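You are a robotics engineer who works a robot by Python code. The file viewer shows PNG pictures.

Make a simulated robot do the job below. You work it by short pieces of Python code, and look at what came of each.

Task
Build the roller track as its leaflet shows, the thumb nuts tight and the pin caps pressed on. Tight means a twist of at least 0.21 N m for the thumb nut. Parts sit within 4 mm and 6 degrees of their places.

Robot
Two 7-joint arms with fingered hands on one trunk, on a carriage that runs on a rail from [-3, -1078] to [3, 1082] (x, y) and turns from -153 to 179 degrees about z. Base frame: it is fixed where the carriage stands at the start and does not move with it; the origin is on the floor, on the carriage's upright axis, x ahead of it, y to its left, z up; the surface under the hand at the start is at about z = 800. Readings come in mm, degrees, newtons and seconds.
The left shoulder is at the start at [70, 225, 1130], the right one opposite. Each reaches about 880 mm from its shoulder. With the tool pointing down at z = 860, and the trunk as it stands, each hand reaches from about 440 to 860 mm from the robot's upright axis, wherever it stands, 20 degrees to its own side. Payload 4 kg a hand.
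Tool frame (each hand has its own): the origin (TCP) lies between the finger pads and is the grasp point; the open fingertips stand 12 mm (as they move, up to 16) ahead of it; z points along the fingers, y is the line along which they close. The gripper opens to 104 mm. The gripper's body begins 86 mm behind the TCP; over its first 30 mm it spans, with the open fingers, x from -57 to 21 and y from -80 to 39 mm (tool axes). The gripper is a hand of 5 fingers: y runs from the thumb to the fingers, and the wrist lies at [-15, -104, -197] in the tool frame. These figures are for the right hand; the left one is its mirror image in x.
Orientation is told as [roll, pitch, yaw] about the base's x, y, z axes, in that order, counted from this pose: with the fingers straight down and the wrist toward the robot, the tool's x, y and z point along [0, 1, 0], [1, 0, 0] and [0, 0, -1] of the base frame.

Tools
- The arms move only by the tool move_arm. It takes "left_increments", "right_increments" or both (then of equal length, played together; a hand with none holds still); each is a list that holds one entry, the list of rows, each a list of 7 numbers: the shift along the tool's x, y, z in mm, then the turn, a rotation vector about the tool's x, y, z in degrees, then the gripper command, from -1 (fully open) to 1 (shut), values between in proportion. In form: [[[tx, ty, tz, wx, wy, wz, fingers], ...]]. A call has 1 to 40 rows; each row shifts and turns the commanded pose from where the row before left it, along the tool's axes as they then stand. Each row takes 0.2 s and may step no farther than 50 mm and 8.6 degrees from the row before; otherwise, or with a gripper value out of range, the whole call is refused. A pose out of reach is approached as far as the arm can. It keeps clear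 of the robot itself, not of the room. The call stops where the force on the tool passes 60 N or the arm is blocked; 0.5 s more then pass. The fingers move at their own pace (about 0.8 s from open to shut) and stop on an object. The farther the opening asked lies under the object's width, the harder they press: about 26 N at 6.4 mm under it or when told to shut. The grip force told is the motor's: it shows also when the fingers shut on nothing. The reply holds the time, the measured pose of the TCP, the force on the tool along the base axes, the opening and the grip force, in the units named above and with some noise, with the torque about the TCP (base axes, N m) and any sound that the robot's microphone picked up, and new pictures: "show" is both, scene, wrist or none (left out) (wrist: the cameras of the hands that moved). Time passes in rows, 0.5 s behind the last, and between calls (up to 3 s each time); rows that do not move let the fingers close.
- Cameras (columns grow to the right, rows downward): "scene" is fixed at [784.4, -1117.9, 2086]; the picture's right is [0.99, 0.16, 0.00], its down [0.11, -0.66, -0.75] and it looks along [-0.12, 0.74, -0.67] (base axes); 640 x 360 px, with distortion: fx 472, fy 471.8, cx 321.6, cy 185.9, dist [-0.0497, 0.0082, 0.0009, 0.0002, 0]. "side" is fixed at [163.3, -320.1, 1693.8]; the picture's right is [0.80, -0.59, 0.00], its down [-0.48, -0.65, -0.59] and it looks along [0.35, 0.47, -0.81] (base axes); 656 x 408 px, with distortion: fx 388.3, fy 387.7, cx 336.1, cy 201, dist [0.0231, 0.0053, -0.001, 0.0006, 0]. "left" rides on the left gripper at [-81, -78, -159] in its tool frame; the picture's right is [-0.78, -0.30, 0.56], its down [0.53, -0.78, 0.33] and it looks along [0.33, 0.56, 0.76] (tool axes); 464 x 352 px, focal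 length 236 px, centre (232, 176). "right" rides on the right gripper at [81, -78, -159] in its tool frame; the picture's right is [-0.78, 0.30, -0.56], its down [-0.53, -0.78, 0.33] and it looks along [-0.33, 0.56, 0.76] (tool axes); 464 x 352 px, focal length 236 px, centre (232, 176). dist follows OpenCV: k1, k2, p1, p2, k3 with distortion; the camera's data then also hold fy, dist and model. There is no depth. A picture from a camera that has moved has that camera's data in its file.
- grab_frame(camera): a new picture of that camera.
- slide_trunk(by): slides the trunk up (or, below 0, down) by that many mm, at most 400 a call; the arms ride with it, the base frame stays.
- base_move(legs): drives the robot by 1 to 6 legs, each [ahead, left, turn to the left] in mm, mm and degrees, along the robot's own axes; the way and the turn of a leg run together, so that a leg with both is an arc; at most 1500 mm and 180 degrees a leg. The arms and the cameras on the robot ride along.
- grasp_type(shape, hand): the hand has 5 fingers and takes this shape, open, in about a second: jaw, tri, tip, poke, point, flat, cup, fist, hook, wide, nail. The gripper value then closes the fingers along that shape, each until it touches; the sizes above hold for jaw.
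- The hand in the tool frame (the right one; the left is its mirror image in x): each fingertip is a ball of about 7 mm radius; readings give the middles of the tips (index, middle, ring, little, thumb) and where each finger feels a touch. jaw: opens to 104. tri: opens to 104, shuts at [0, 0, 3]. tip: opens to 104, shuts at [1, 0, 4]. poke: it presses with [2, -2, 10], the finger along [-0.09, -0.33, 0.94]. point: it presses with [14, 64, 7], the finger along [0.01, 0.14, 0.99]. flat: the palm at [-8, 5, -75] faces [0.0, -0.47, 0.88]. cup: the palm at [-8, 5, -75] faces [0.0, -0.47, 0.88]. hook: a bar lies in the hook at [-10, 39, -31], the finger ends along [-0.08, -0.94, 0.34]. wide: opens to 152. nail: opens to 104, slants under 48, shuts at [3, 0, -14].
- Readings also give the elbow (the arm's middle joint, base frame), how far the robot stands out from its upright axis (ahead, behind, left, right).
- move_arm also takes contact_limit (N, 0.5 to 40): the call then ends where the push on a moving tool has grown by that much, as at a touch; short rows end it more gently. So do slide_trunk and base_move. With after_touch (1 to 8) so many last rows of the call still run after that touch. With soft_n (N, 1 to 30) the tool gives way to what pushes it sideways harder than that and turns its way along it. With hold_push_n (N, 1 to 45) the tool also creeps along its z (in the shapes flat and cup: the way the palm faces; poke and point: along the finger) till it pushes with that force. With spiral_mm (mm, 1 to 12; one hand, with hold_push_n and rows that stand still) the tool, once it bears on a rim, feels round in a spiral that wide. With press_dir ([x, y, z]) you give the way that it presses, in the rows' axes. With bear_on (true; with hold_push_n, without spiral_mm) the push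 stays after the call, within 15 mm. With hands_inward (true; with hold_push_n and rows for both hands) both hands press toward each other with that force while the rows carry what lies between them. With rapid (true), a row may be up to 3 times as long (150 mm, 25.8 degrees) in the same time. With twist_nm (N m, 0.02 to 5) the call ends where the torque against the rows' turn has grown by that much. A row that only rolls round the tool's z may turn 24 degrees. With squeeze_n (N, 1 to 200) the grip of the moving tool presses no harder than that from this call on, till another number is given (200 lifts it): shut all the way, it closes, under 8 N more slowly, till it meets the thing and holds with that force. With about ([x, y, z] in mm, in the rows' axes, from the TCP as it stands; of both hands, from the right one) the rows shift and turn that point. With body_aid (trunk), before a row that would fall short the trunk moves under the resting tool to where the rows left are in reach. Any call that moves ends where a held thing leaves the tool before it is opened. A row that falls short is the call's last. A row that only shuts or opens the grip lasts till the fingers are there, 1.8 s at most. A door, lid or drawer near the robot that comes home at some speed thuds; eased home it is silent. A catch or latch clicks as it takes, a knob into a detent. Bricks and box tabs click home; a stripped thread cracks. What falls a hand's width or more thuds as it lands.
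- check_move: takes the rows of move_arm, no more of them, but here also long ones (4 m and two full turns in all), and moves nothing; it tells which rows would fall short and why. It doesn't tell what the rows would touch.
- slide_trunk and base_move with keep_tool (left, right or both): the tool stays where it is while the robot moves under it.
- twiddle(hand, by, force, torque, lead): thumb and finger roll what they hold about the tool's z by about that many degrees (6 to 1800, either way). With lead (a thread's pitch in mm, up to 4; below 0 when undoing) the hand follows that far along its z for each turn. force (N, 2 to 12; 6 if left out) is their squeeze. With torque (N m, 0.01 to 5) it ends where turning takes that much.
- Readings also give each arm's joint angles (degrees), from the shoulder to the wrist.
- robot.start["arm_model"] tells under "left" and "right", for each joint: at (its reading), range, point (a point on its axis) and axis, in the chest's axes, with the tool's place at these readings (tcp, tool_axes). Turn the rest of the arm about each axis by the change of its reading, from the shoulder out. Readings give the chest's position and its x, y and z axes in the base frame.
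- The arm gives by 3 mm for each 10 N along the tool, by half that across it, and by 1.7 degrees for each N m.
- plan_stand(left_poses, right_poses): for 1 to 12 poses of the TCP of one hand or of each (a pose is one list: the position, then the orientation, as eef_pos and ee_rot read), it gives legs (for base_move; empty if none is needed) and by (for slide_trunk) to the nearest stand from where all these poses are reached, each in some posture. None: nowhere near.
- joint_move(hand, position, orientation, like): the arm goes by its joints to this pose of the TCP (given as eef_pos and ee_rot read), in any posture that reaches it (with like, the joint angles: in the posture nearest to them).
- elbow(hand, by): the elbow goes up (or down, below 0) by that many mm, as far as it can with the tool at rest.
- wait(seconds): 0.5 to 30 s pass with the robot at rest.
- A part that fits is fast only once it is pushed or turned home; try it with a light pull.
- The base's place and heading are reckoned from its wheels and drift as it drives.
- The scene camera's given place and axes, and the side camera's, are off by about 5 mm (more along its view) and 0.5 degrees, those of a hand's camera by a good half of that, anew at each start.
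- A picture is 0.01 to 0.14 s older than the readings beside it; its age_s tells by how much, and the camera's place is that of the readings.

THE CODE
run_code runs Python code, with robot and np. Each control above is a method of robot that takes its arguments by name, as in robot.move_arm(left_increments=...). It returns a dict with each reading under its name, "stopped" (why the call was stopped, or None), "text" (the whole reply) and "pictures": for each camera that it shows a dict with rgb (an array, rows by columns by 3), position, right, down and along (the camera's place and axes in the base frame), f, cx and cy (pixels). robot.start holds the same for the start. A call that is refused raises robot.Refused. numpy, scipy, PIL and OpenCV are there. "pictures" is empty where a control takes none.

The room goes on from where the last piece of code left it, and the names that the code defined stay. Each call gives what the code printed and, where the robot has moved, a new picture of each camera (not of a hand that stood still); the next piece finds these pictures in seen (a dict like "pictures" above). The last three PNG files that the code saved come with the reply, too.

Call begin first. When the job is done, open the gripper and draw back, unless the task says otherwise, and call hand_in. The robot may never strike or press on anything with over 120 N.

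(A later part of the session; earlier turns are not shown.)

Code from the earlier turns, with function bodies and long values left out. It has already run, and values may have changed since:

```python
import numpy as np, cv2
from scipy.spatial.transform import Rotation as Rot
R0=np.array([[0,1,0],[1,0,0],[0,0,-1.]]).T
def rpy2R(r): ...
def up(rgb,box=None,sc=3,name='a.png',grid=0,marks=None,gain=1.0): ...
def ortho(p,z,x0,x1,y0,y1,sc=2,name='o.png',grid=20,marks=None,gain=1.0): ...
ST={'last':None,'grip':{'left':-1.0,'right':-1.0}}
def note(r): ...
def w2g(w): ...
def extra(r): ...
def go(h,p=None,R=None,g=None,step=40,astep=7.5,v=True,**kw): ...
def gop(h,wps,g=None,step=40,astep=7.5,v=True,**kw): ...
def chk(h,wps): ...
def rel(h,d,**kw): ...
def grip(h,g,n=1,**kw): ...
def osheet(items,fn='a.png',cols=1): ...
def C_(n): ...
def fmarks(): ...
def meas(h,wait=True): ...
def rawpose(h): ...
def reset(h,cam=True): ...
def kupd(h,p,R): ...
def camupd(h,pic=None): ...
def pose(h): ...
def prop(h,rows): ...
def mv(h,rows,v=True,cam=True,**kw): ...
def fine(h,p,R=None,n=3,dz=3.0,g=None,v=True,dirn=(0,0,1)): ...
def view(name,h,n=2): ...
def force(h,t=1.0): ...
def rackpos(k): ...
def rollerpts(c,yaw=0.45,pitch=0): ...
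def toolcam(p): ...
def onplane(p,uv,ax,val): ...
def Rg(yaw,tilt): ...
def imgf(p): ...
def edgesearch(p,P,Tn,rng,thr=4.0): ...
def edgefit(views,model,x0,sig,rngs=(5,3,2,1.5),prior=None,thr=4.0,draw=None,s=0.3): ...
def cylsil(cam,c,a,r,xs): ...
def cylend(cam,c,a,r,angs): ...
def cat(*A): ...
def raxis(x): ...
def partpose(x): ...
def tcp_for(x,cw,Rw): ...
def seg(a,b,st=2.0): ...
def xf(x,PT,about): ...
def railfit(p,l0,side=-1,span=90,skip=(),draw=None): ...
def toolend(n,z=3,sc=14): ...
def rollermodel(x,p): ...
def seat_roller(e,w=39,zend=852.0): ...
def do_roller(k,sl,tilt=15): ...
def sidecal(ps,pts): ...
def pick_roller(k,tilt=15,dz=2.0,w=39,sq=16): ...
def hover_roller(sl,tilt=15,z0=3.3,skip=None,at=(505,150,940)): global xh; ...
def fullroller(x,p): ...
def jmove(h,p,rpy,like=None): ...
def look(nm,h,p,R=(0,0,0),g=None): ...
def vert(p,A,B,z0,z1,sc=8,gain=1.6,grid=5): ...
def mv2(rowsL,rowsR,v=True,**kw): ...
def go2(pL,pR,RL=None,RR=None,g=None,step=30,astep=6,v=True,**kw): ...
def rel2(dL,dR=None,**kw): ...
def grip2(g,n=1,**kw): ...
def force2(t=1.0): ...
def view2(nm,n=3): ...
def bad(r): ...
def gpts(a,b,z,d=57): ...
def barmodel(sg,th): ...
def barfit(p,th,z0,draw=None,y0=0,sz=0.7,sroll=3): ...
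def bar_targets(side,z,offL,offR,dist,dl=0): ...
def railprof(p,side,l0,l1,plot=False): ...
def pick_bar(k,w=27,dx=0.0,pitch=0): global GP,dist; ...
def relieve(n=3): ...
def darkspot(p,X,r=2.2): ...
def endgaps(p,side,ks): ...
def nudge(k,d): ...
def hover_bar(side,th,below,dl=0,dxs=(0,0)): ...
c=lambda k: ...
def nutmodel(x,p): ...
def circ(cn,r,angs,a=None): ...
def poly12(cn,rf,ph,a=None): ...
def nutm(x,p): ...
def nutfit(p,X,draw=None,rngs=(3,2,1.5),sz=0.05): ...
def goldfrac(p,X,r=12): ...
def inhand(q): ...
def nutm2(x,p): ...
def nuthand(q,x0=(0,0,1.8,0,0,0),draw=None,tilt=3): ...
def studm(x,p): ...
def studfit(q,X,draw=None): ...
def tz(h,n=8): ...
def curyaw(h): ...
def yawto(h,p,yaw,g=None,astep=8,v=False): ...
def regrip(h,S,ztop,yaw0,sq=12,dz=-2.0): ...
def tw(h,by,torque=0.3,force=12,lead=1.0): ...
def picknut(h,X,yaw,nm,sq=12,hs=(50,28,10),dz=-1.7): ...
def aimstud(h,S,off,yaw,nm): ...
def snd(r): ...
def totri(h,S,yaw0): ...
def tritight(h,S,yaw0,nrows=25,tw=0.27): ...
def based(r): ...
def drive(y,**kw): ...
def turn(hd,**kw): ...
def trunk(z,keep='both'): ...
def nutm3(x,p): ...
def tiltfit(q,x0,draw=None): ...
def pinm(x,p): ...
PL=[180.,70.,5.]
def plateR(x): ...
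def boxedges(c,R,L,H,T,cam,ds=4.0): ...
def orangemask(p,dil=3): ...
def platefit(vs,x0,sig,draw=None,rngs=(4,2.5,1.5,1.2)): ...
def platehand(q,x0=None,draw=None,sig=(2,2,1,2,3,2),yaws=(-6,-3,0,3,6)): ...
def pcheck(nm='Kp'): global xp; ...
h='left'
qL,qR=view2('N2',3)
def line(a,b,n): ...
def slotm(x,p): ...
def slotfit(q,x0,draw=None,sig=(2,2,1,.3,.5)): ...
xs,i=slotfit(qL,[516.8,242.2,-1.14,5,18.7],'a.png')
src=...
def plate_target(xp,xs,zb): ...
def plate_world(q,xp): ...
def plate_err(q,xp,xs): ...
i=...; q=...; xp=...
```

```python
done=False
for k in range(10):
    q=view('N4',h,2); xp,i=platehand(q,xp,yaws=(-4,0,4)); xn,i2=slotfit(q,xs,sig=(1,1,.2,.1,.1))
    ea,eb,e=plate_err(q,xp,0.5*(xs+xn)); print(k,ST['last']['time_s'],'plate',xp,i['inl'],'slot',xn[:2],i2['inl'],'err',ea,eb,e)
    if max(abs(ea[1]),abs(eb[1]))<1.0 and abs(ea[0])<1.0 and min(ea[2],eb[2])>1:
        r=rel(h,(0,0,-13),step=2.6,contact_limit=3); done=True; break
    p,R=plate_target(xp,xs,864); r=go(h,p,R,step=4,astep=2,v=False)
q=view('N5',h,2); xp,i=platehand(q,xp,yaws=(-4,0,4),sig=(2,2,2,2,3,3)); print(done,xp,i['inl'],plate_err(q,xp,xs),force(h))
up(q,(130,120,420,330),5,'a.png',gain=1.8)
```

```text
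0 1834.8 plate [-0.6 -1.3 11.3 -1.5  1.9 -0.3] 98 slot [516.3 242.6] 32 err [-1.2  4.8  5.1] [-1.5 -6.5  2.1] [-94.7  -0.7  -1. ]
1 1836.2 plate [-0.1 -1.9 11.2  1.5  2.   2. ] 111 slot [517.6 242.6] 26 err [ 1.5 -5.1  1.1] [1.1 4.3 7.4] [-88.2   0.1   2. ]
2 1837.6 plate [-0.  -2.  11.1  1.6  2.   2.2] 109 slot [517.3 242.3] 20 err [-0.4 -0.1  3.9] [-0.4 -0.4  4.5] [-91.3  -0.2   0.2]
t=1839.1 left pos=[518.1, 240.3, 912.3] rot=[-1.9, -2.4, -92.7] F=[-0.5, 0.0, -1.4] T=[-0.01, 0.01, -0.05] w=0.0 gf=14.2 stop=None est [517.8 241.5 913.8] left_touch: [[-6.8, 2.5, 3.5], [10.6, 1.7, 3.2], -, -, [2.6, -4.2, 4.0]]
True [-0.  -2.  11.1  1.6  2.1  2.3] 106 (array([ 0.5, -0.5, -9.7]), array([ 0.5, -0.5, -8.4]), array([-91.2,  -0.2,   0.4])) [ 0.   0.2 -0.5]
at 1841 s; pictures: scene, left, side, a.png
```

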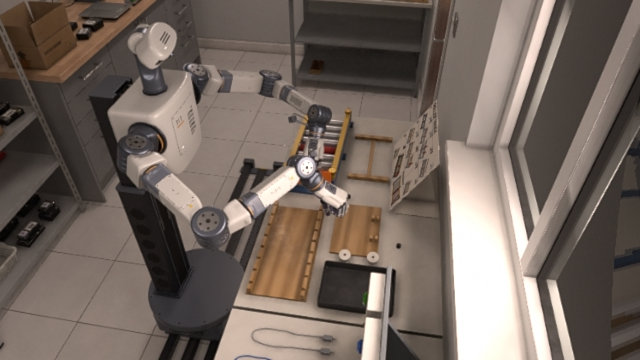

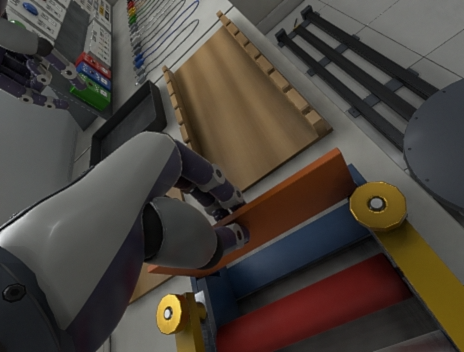

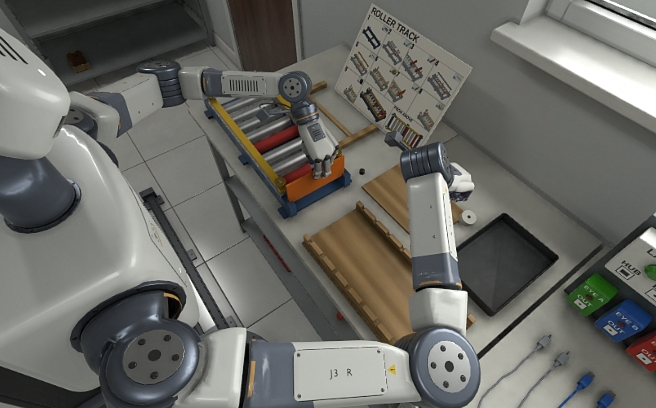

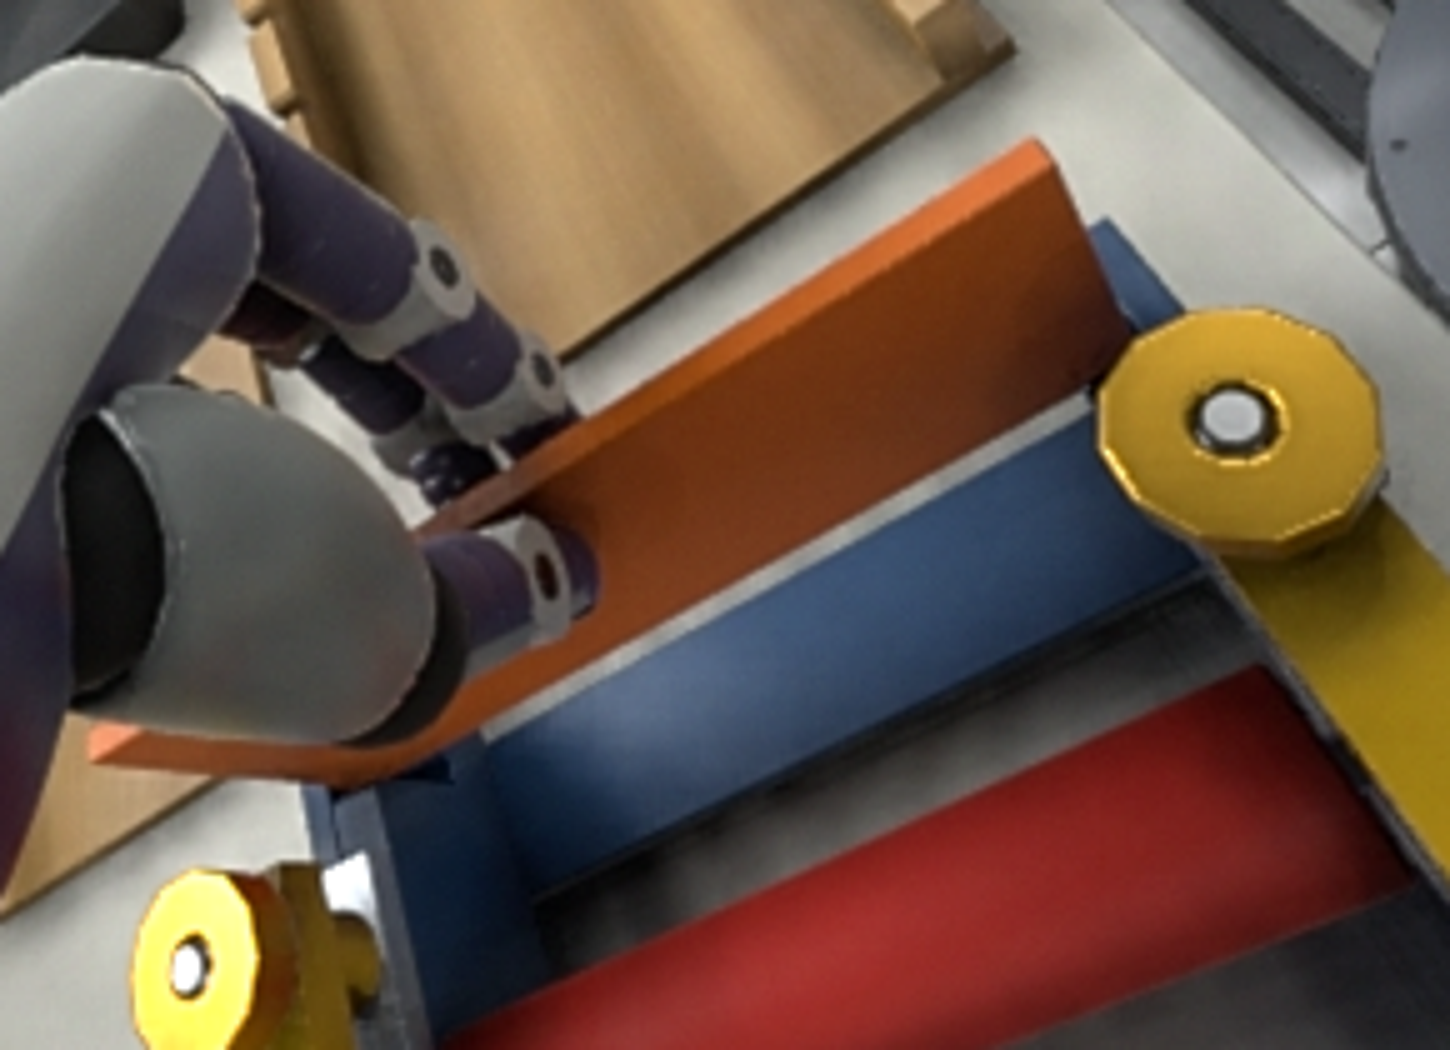

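```python
r=rel(h,(0,0,-28),step=1.5,contact_limit=4); print(snd(r))
q=view('N6',h,2); xp,i=platehand(q,xp,yaws=(-3,0,3),sig=(2,2,2,2,3,3)); print(xp,i['inl'],plate_err(q,xp,xs),force(h))
up(q,(130,120,420,330),5,'a.png',gain=1.8)
```

```text
t=1844.6 left pos=[516.8, 242.0, 893.4] rot=[-1.9, -2.4, -92.8] F=[1.1, 0.4, 0.2] T=[0.03, 0.01, -0.01] w=0.0 gf=14.5 stop=stopped in row 17 (left hand): the force on the tool changed by as much as was asked; the commanded pose now lies on the row's line, as far along as the tool got est [517.  241.8 893.1] left_touch: [[-8.2, 3.8, 3.2], [9.3, 1.9, 3.1], -, -, [0.7, -4.3, 4.7]] | stopped in row 17 (left hand): the force on the tool changed by as much as was asked; the commanded pose now lies on the row's line, as far along as the tool got
[]
[ 0.2 -2.6 10.9  2.2  2.2  2.5] 100 (array([ -0.8,  -1.1, -30.8]), array([ -0.8,   0.5, -29.1]), array([-90.6,  -0. ,   0.5])) [0.4 0.1 1.1]
at 1846 s; pictures: scene, left, side, a.png
```

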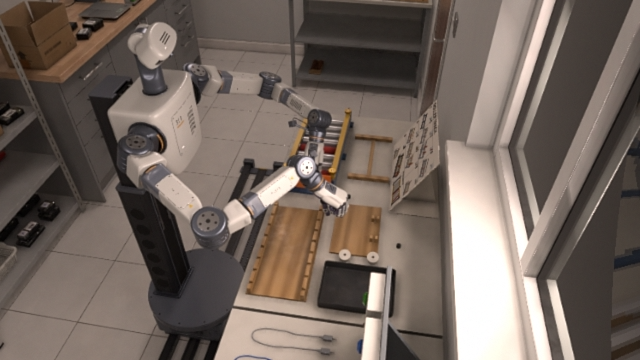

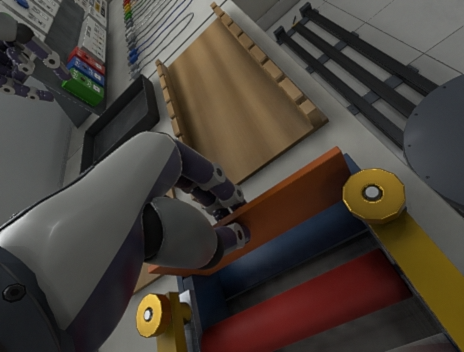

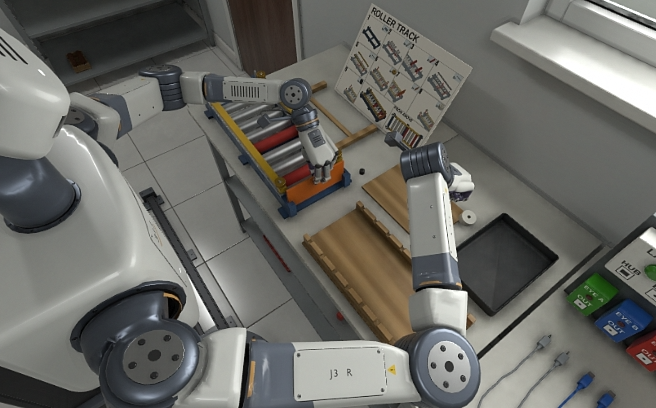

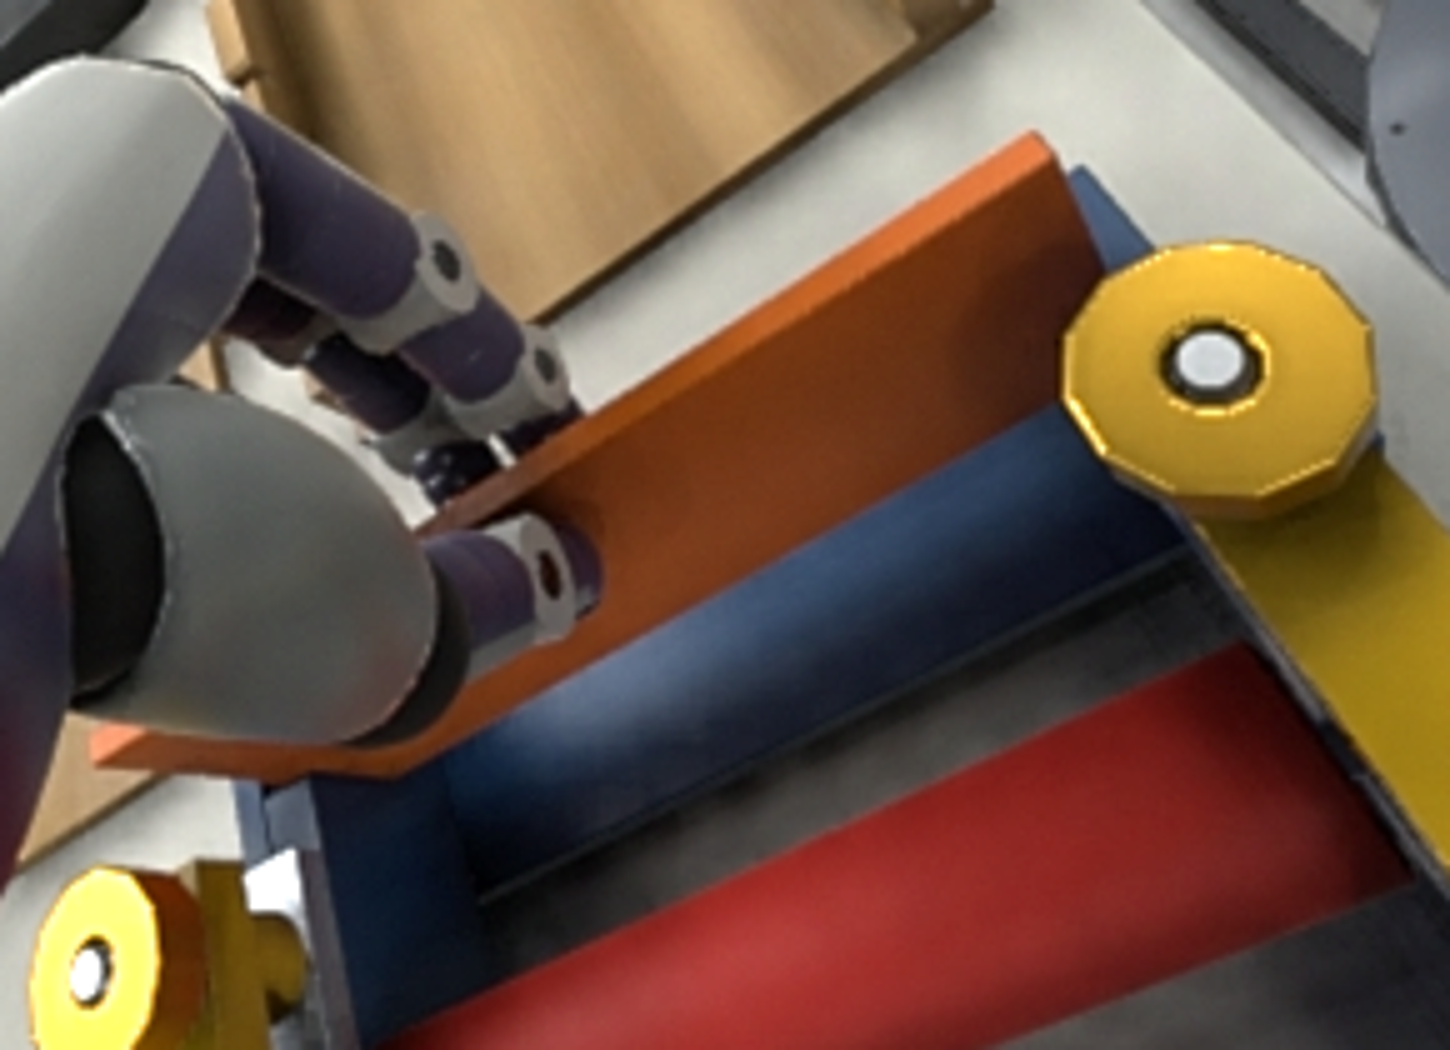

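```python
z0=pose(h)[0][2]
r=mv(h,[[0,0,0,0,0,0,1]]*10,hold_push_n=7); print(z0,pose(h)[0],snd(r))
r=grip(h,w2g(30),3,v=False); r=rel(h,(0,0,45),step=8,contact_limit=4)
qa=view('N7',h,3)
r=go(h,(517,280,975),(0,0,-60),step=20,v=False); qb=view('N8',h,3)
r=go(h,(560,330,975),(0,0,-10),step=20,v=False); qc=view('N9',h,3)
x,i=platefit([qa,qb,qc],[516.6,242.2,904,-91.2,0,0],[3,3,3,2,3,2],draw='a.png'); print(x,i)
```

```text
t=1848.3 left pos=[516.6, 241.0, 892.2] rot=[-1.7, -2.2, -92.8] F=[-0.3, 1.4, 5.6] T=[0.0, -0.05, 0.01] w=0.0 gf=13.8 stop=None est [516.7 241.7 892.6] left_mean force: [0.57, 0.79, 4.76] | left_touch: [[-7.3, 2.2, 4.2], [9.4, 2.0, 3.3], -, -, [1.3, -4.0, 4.3]] | right_mean force: [-0.09, 0.05, -0.02]
893.126703835917 [516.7 241.7 892.6] []
t=1853.0 left pos=[518.0, 241.9, 933.6] rot=[-1.8, -2.4, -92.7] F=[0.4, 0.5, -0.5] T=[0.01, -0.03, -0.01] w=31.4 gf=0.0 stop=None est [517.8 241.2 933.7] 
[515.1 242.1 905.7 -90.8   0.3   1.1] {'n': 336, 'inl': 321, 'med': 0.22, 'sd': [0.16, 0.08, 0.34, 0.07, 0.08, 0.28]}
at 1858 s; pictures: scene, left, side, a.png
```

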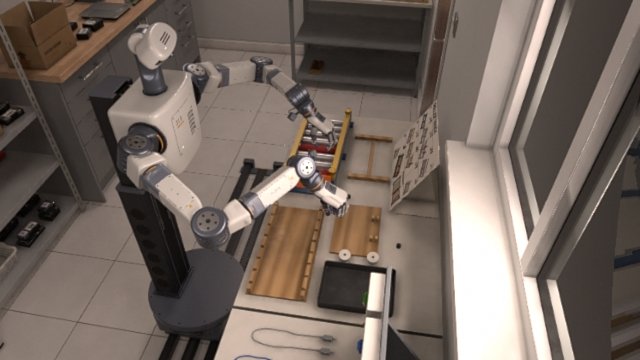

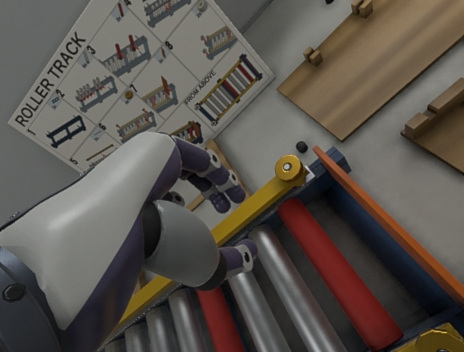

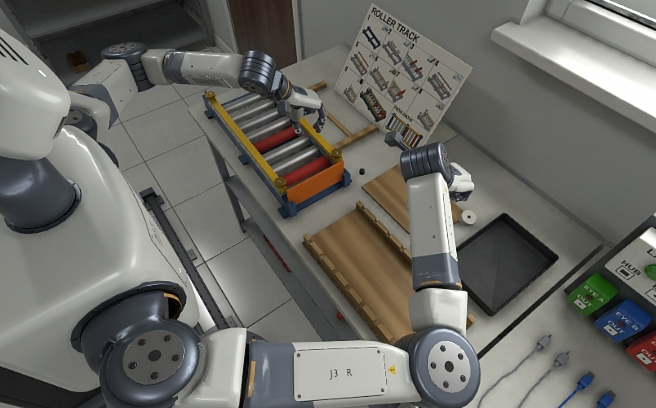

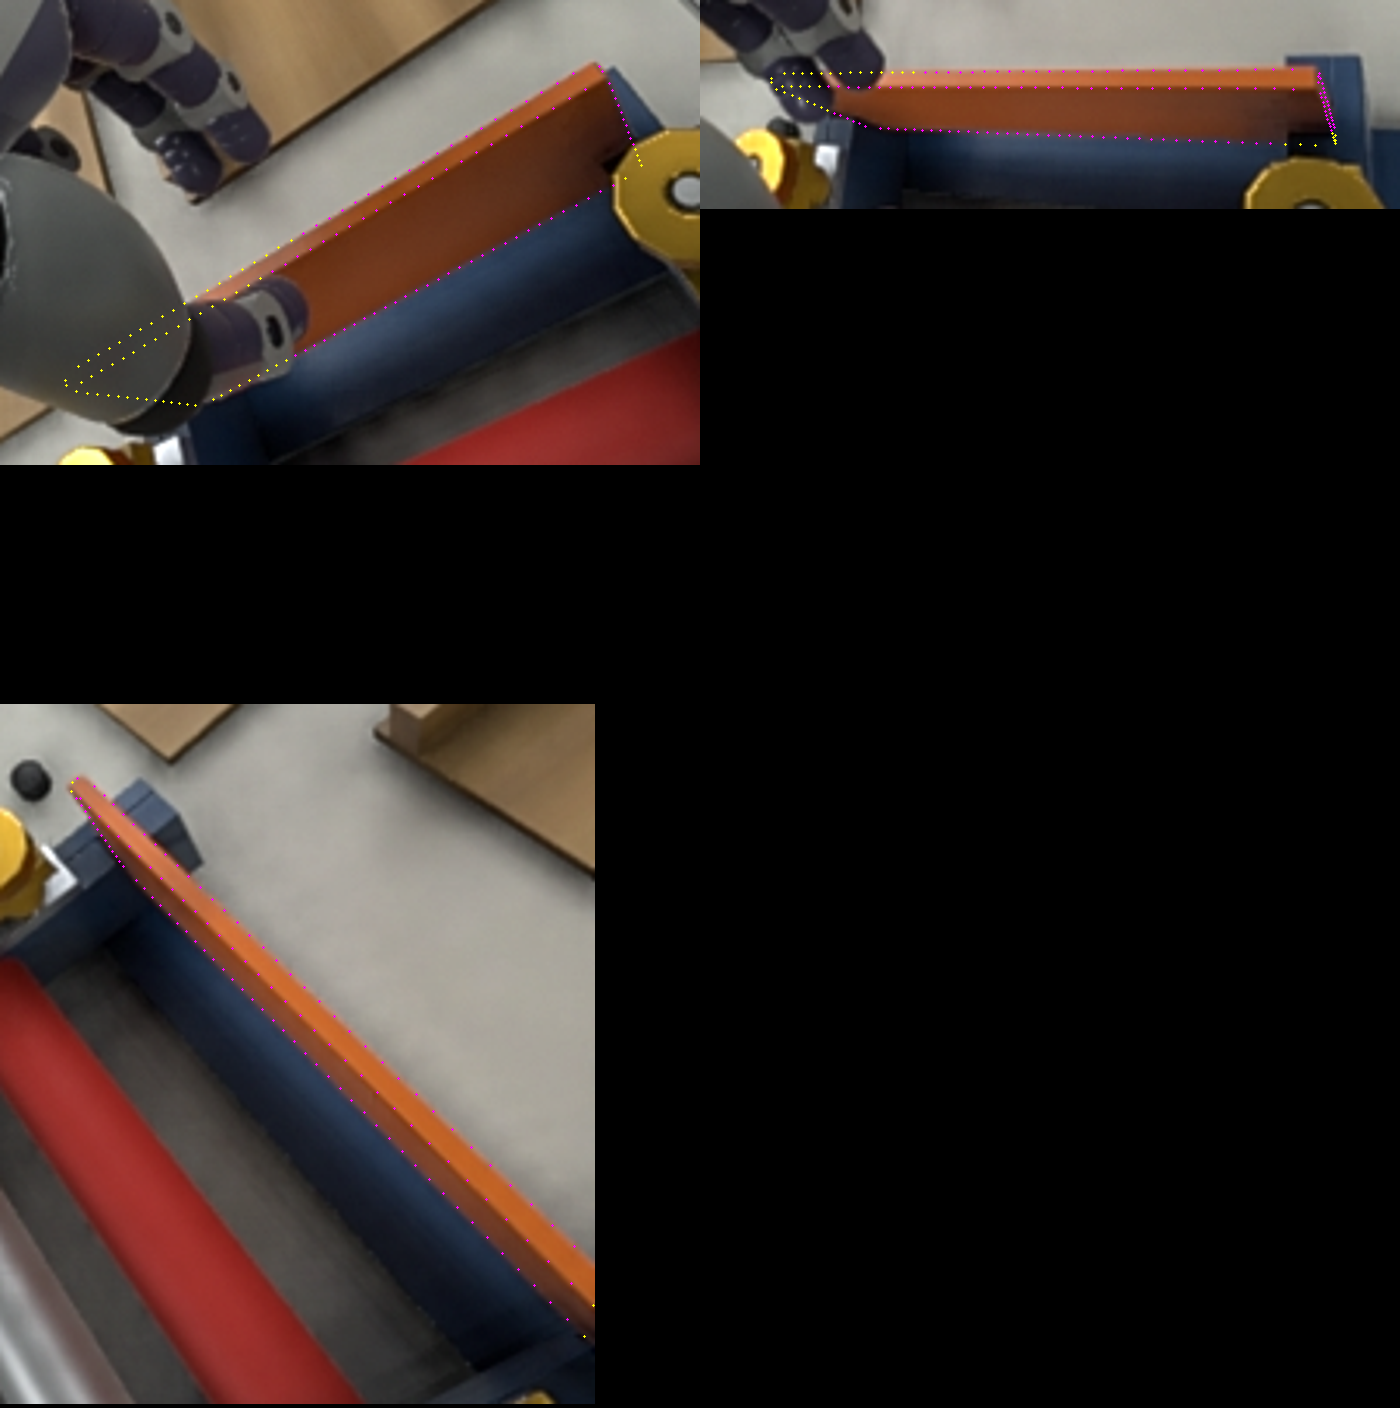

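```python
r=go('left',(560,420,1040),(0,0,0),step=25,v=False)
h='right'
r=note(robot.grasp_type(shape='tri',hand=h)); reset(h); ST['grip'][h]=-1; r=grip(h,w2g(56),2,v=False,squeeze_n=14)
r=trunk(1130)
K=[]
for nm,p,yw in [('W0',(520,110,930),60),('W1',(660,-130,920),0),('W2',(760,-130,920),0),('W3',(740,-20,910),-50),('W4',(690,-110,910),70),('W5',(700.9,-66,880),0)]:
    r=go(h,p,(0,0,yw),step=22,astep=6,v=False)
    if bad(r): print(nm,r['stopped'],extra(r)); break
    view(nm,h,3); K.append(nm)
osheet([up(C_(k),None,1.4,None,gain=1.3) for k in K],'a.png',cols=3)
```

```text
base [-1.8, 101.0, -1.0] chest z 1133.0 None | L [ 560.2  420.7 1043.3] [ 0.1 -0.1 -0.2] | R [658.4 -38.8 989.2] [-0.2 -0.1  0. ] []
at 1885 s; pictures: scene, right, left, side, a.png
```

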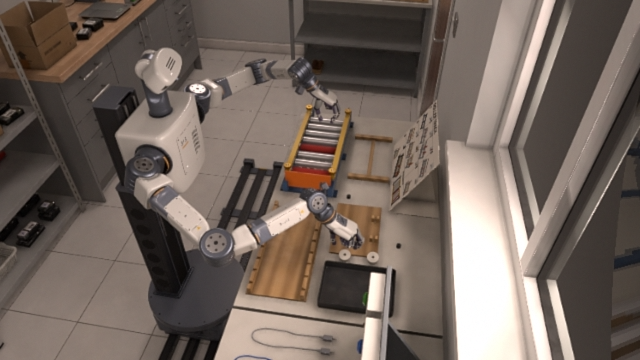

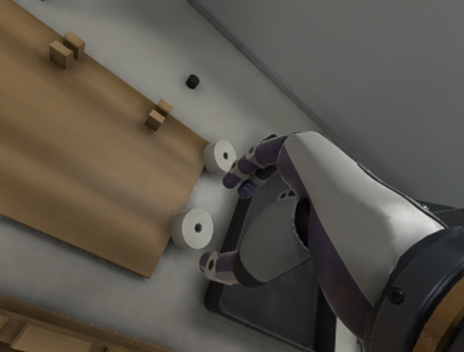

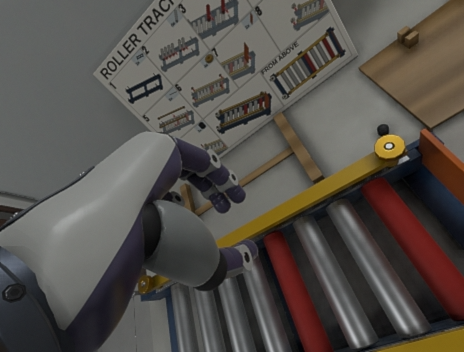

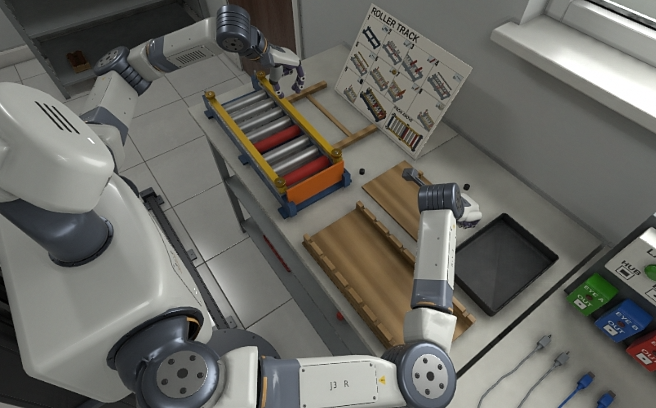

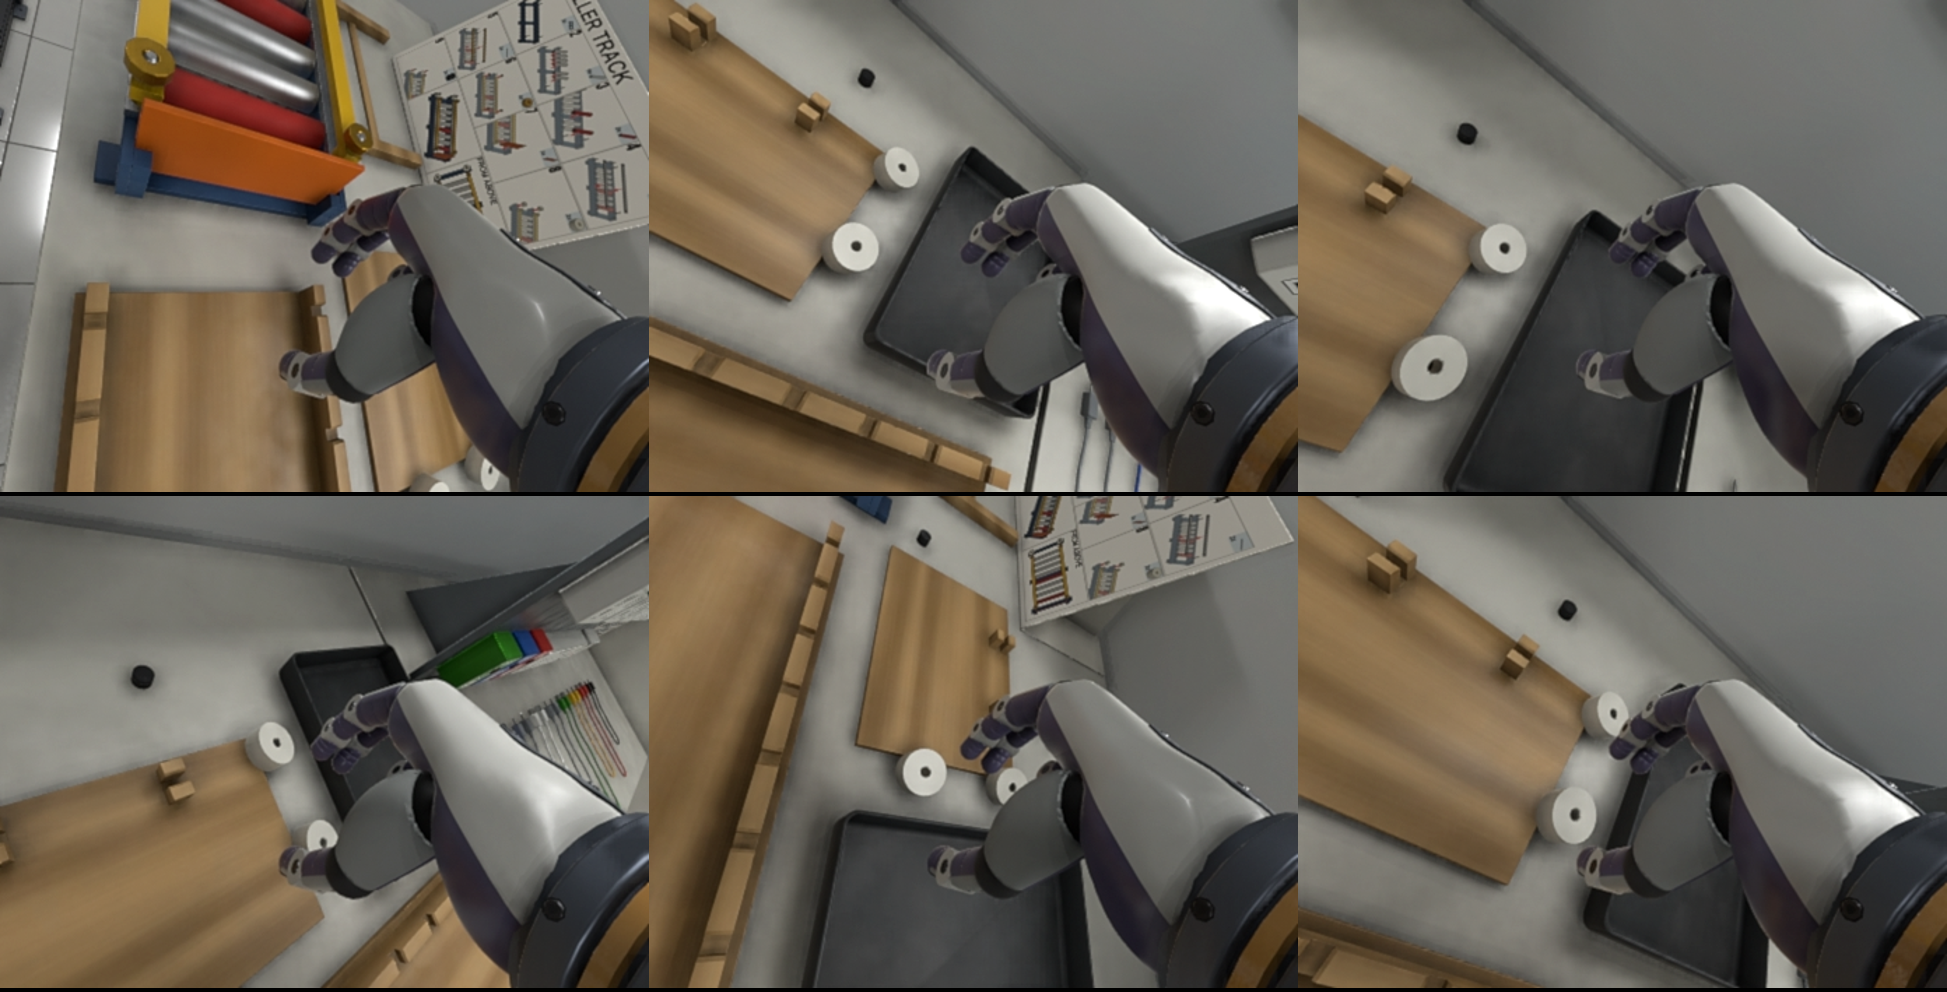

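```python
src='''
def axv(tx,ty): a=np.array([np.tan(np.radians(tx)),np.tan(np.radians(ty)),1]); return a/np.linalg.norm(a)
WD=[20.,4.5,20.]
def wheelm(x,p):
    a=axv(x[3],x[4]); R,r,H=(x[5:8] if len(x)>5 else WD)
    return cat(circ(x[:3],R,np.arange(0,360,7.5),a),circ(x[:3],r,np.arange(0,360,24),a),cylend(p['position'],x[:3]-H*a,a,R,np.arange(-65,66,7)))
def handmask(q,extra=()):
    c=q['rgb'].astype(float); m=((c[...,2]>c[...,1]*1.12+2)&(c[...,0]>c[...,1]*0.98)).astype(np.uint8)
    m=cv2.morphologyEx(m,cv2.MORPH_OPEN,np.ones((2,2),np.uint8)); return 1-cv2.dilate(m,np.ones((5,5),np.uint8))
def wheelfit(vs,x0,sig,draw=None,rngs=(4,2.5,1.5,1.2)):
    vs=[dict(p,mask=handmask(p)) for p in vs]
    return edgefit(vs,wheelm,x0,sig,rngs=rngs,draw=draw,thr=3)
'''
exec(src); open('lib6.py','a').write(src)
np.set_printoptions(precision=2)
w1,i=wheelfit([C_(k) for k in['W1','W2','W4','W5']],[700.9,-66.1,826,0,-8,20,4.5,20],[3,3,3,5,5,1,1,4],'a.png');print(w1,i)
w2,i=wheelfit([C_(k) for k in['W1','W2','W3','K7','K9']],[795.3,-63.1,826,0,-8,20,4.5,20],[3,3,3,5,5,1,1,4],'b.png');print(w2,i)
np.set_printoptions(precision=1)
print(platefit([C_('W0'),qa,qb,qc],[516.6,242.2,904,-91.2,0,0],[3,3,3,2,3,2]))
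vert(C_('W0'),(405,240.9),(630,236.4),800,925,5).save('c.png')
```

```text
[701.4  -67.36 825.46   0.43 -12.97  19.92   4.33  19.38] {'n': 315, 'inl': 307, 'med': 0.19, 'sd': [0.09, 0.07, 0.24, 0.62, 0.56, 0.07, 0.11, 0.62]}
[798.08 -63.74 824.85  -0.58 -14.88  19.96   4.25  19.96] {'n': 402, 'inl': 343, 'med': 0.22, 'sd': [0.13, 0.1, 0.26, 0.57, 0.53, 0.09, 0.11, 0.4]}
(array([515.4, 242. , 904.9, -90.9,   0.1,   0.3]), {'n': 492, 'inl': 419, 'med': 0.27, 'sd': [0.11, 0.05, 0.15, 0.06, 0.08, 0.15]})
at 1885 s; pictures: a.png, b.png, c.png
```

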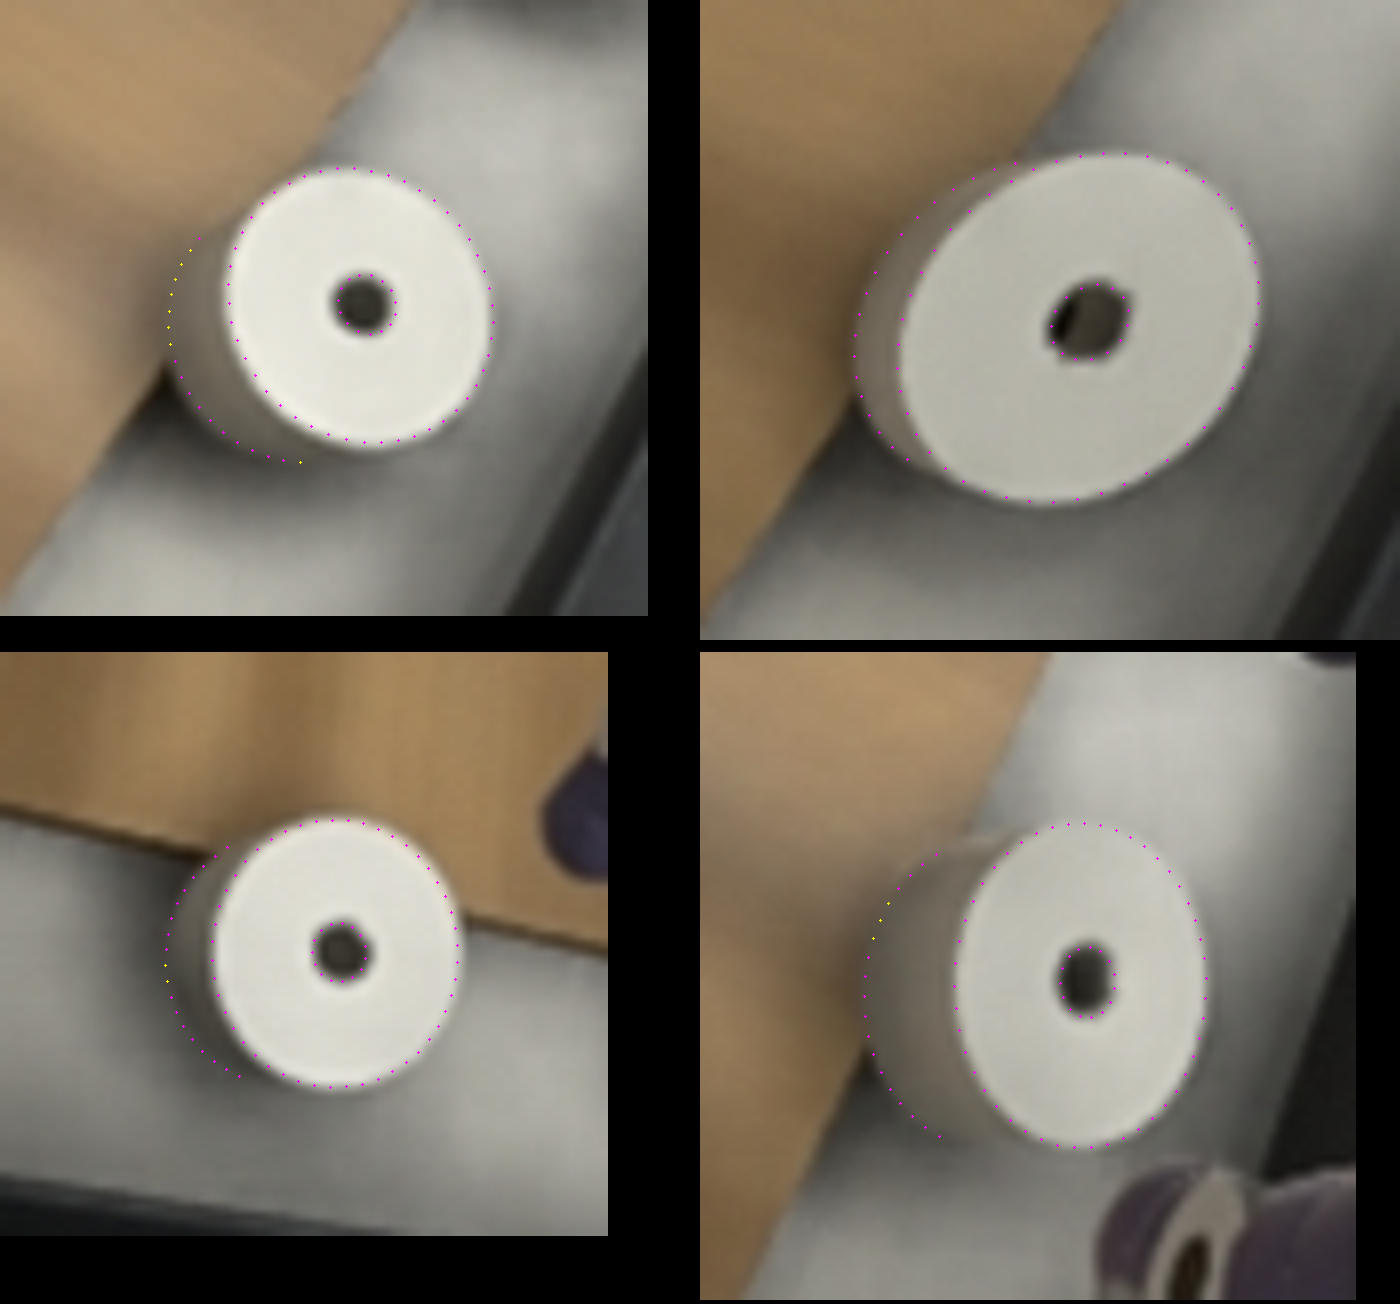

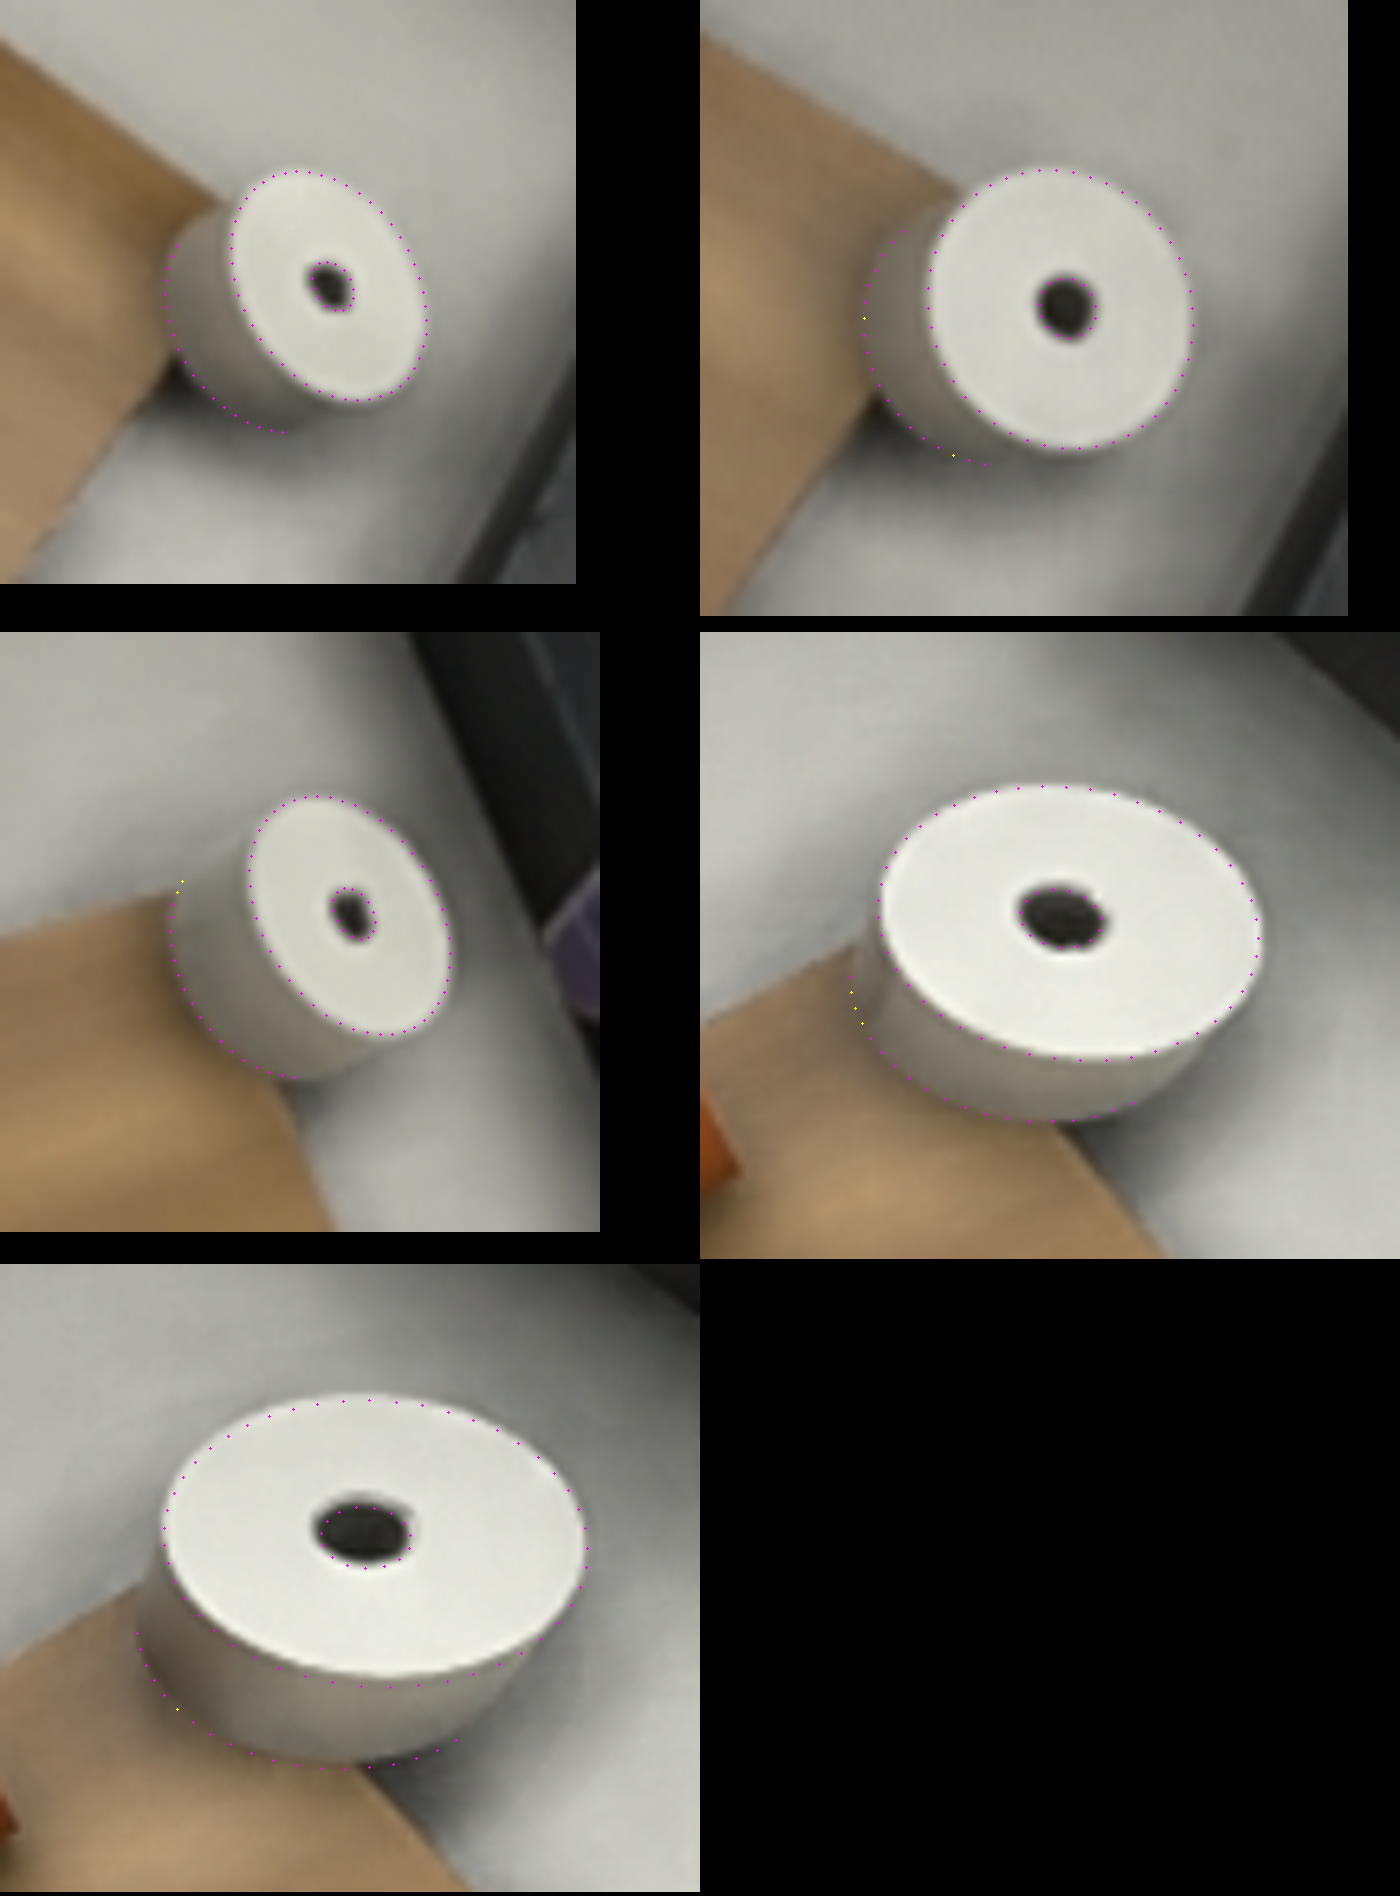

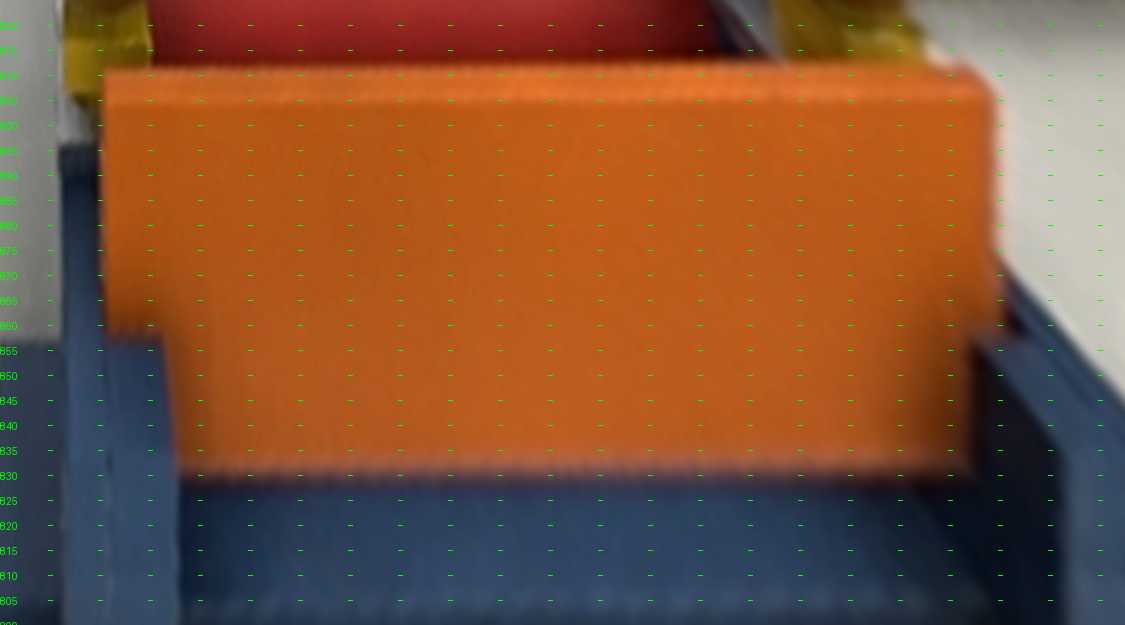

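```python
src='''
def tiltR(a,yaw):
    z=np.array([0,0,1.]); v=np.cross(z,a); s=np.linalg.norm(v)
    return Rot.from_rotvec(v/max(s,1e-9)*np.arcsin(s)).as_matrix()@rpy2R((0,0,yaw))
def wheelhand(q,x0=(0,0,4.5,0,0),draw=None,sz=0.3):
    return wheelfit([inhand(q)],x0,[2,2,sz,4,4],draw,rngs=(3,2,1.5,1.2))
def pickwheel(h,w,yaw,nm):
    w=np.array(w[:5],float)
    for d in(45,16):
        a=axv(w[3],w[4]); r=go(h,w[:3]+a*d,tiltR(a,yaw),step=8,astep=3,contact_limit=3,v=False)
        if bad(r): print('!!',r['stopped'],extra(r)); return False
        q=view(nm+str(d),h,3); x,i=wheelfit([q],w,[2,2,0.2,1,1]); print(d,x,i['inl'],i['med'])
        if i['inl']<45 or np.linalg.norm(x[:2]-w[:2])>4: print('wheel not there'); return False
        w[:2]=0.4*w[:2]+0.6*x[:2]
    r=go(h,w[:3]-a*4.5,tiltR(a,yaw),step=3,contact_limit=3,v=False)
    if bad(r): print('!!',r['stopped'],extra(r)); return False
    q=view(nm+'a',h,3); x,i=wheelhand(q); print('before closing',x,i['inl'],i['med'])
    if i['inl']<40 or np.linalg.norm(x[:2])>3: print('not centred'); return False
    r=grip(h,w2g(44),1,v=False); r=grip(h,1,1,squeeze_n=12)
    q=view(nm+'b',h,3); x,i=wheelhand(q,draw='b.png'); print('closed',x,i['inl'],i['med'],q['tips'][[0,1,4]].tolist())
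    return r[h+'_width']>22
'''
exec(src); open('lib6.py','a').write(src)
a=axv(w1[3],w1[4]); chk(h,[(w1[:3]+a*45,tiltR(a,0)),(w1[:3]-a*6,tiltR(a,0))])
ok=pickwheel(h,w1,0,'WA'); print(ok)
```

```text
every row is in reach
right fingertips at the last pose, as now bent (base frame): [[736.0, -56.0, 817.0], [736.0, -74.0, 813.0], [695.0, -103.0, 867.0], [694.0, -115.0, 871.0], [665.0, -65.0, 817.0]]
45 [701.5 -67.8 825.4   0.3 -13.4] 75 0.09
16 [701.5 -67.9 825.4   0.4 -13.5] 65 0.12
before closing [ 0.6 -0.5  4.5 -0.5 -1.4] 56 0.21
t=1893.7 right pos=[700.1, -66.5, 821.4] rot=[13.2, 0.7, 0.2] F=[0.1, -0.5, 0.3] T=[0.0, 0.0, 0.01] w=32.0 gf=12.5 stop=None est [701.3 -66.8 821.2] left_mean force: [-0.03, -0.01, -0.03] | right_mean force: [0.06, 0.13, -0.13] | right_touch: [[5.9, 17.3, 3.7], [-7.7, 17.8, 3.7], -, -, [-1.0, -18.2, 2.8]]
closed [ 0.6 -1.1  4.5 -1.1 -1.6] 43 0.22 [[8.7, 22.0, 3.9], [-8.0, 23.4, 3.2], [0.2, -23.6, 2.9]]
True
at 1894 s; pictures: scene, right, side, b.png
```

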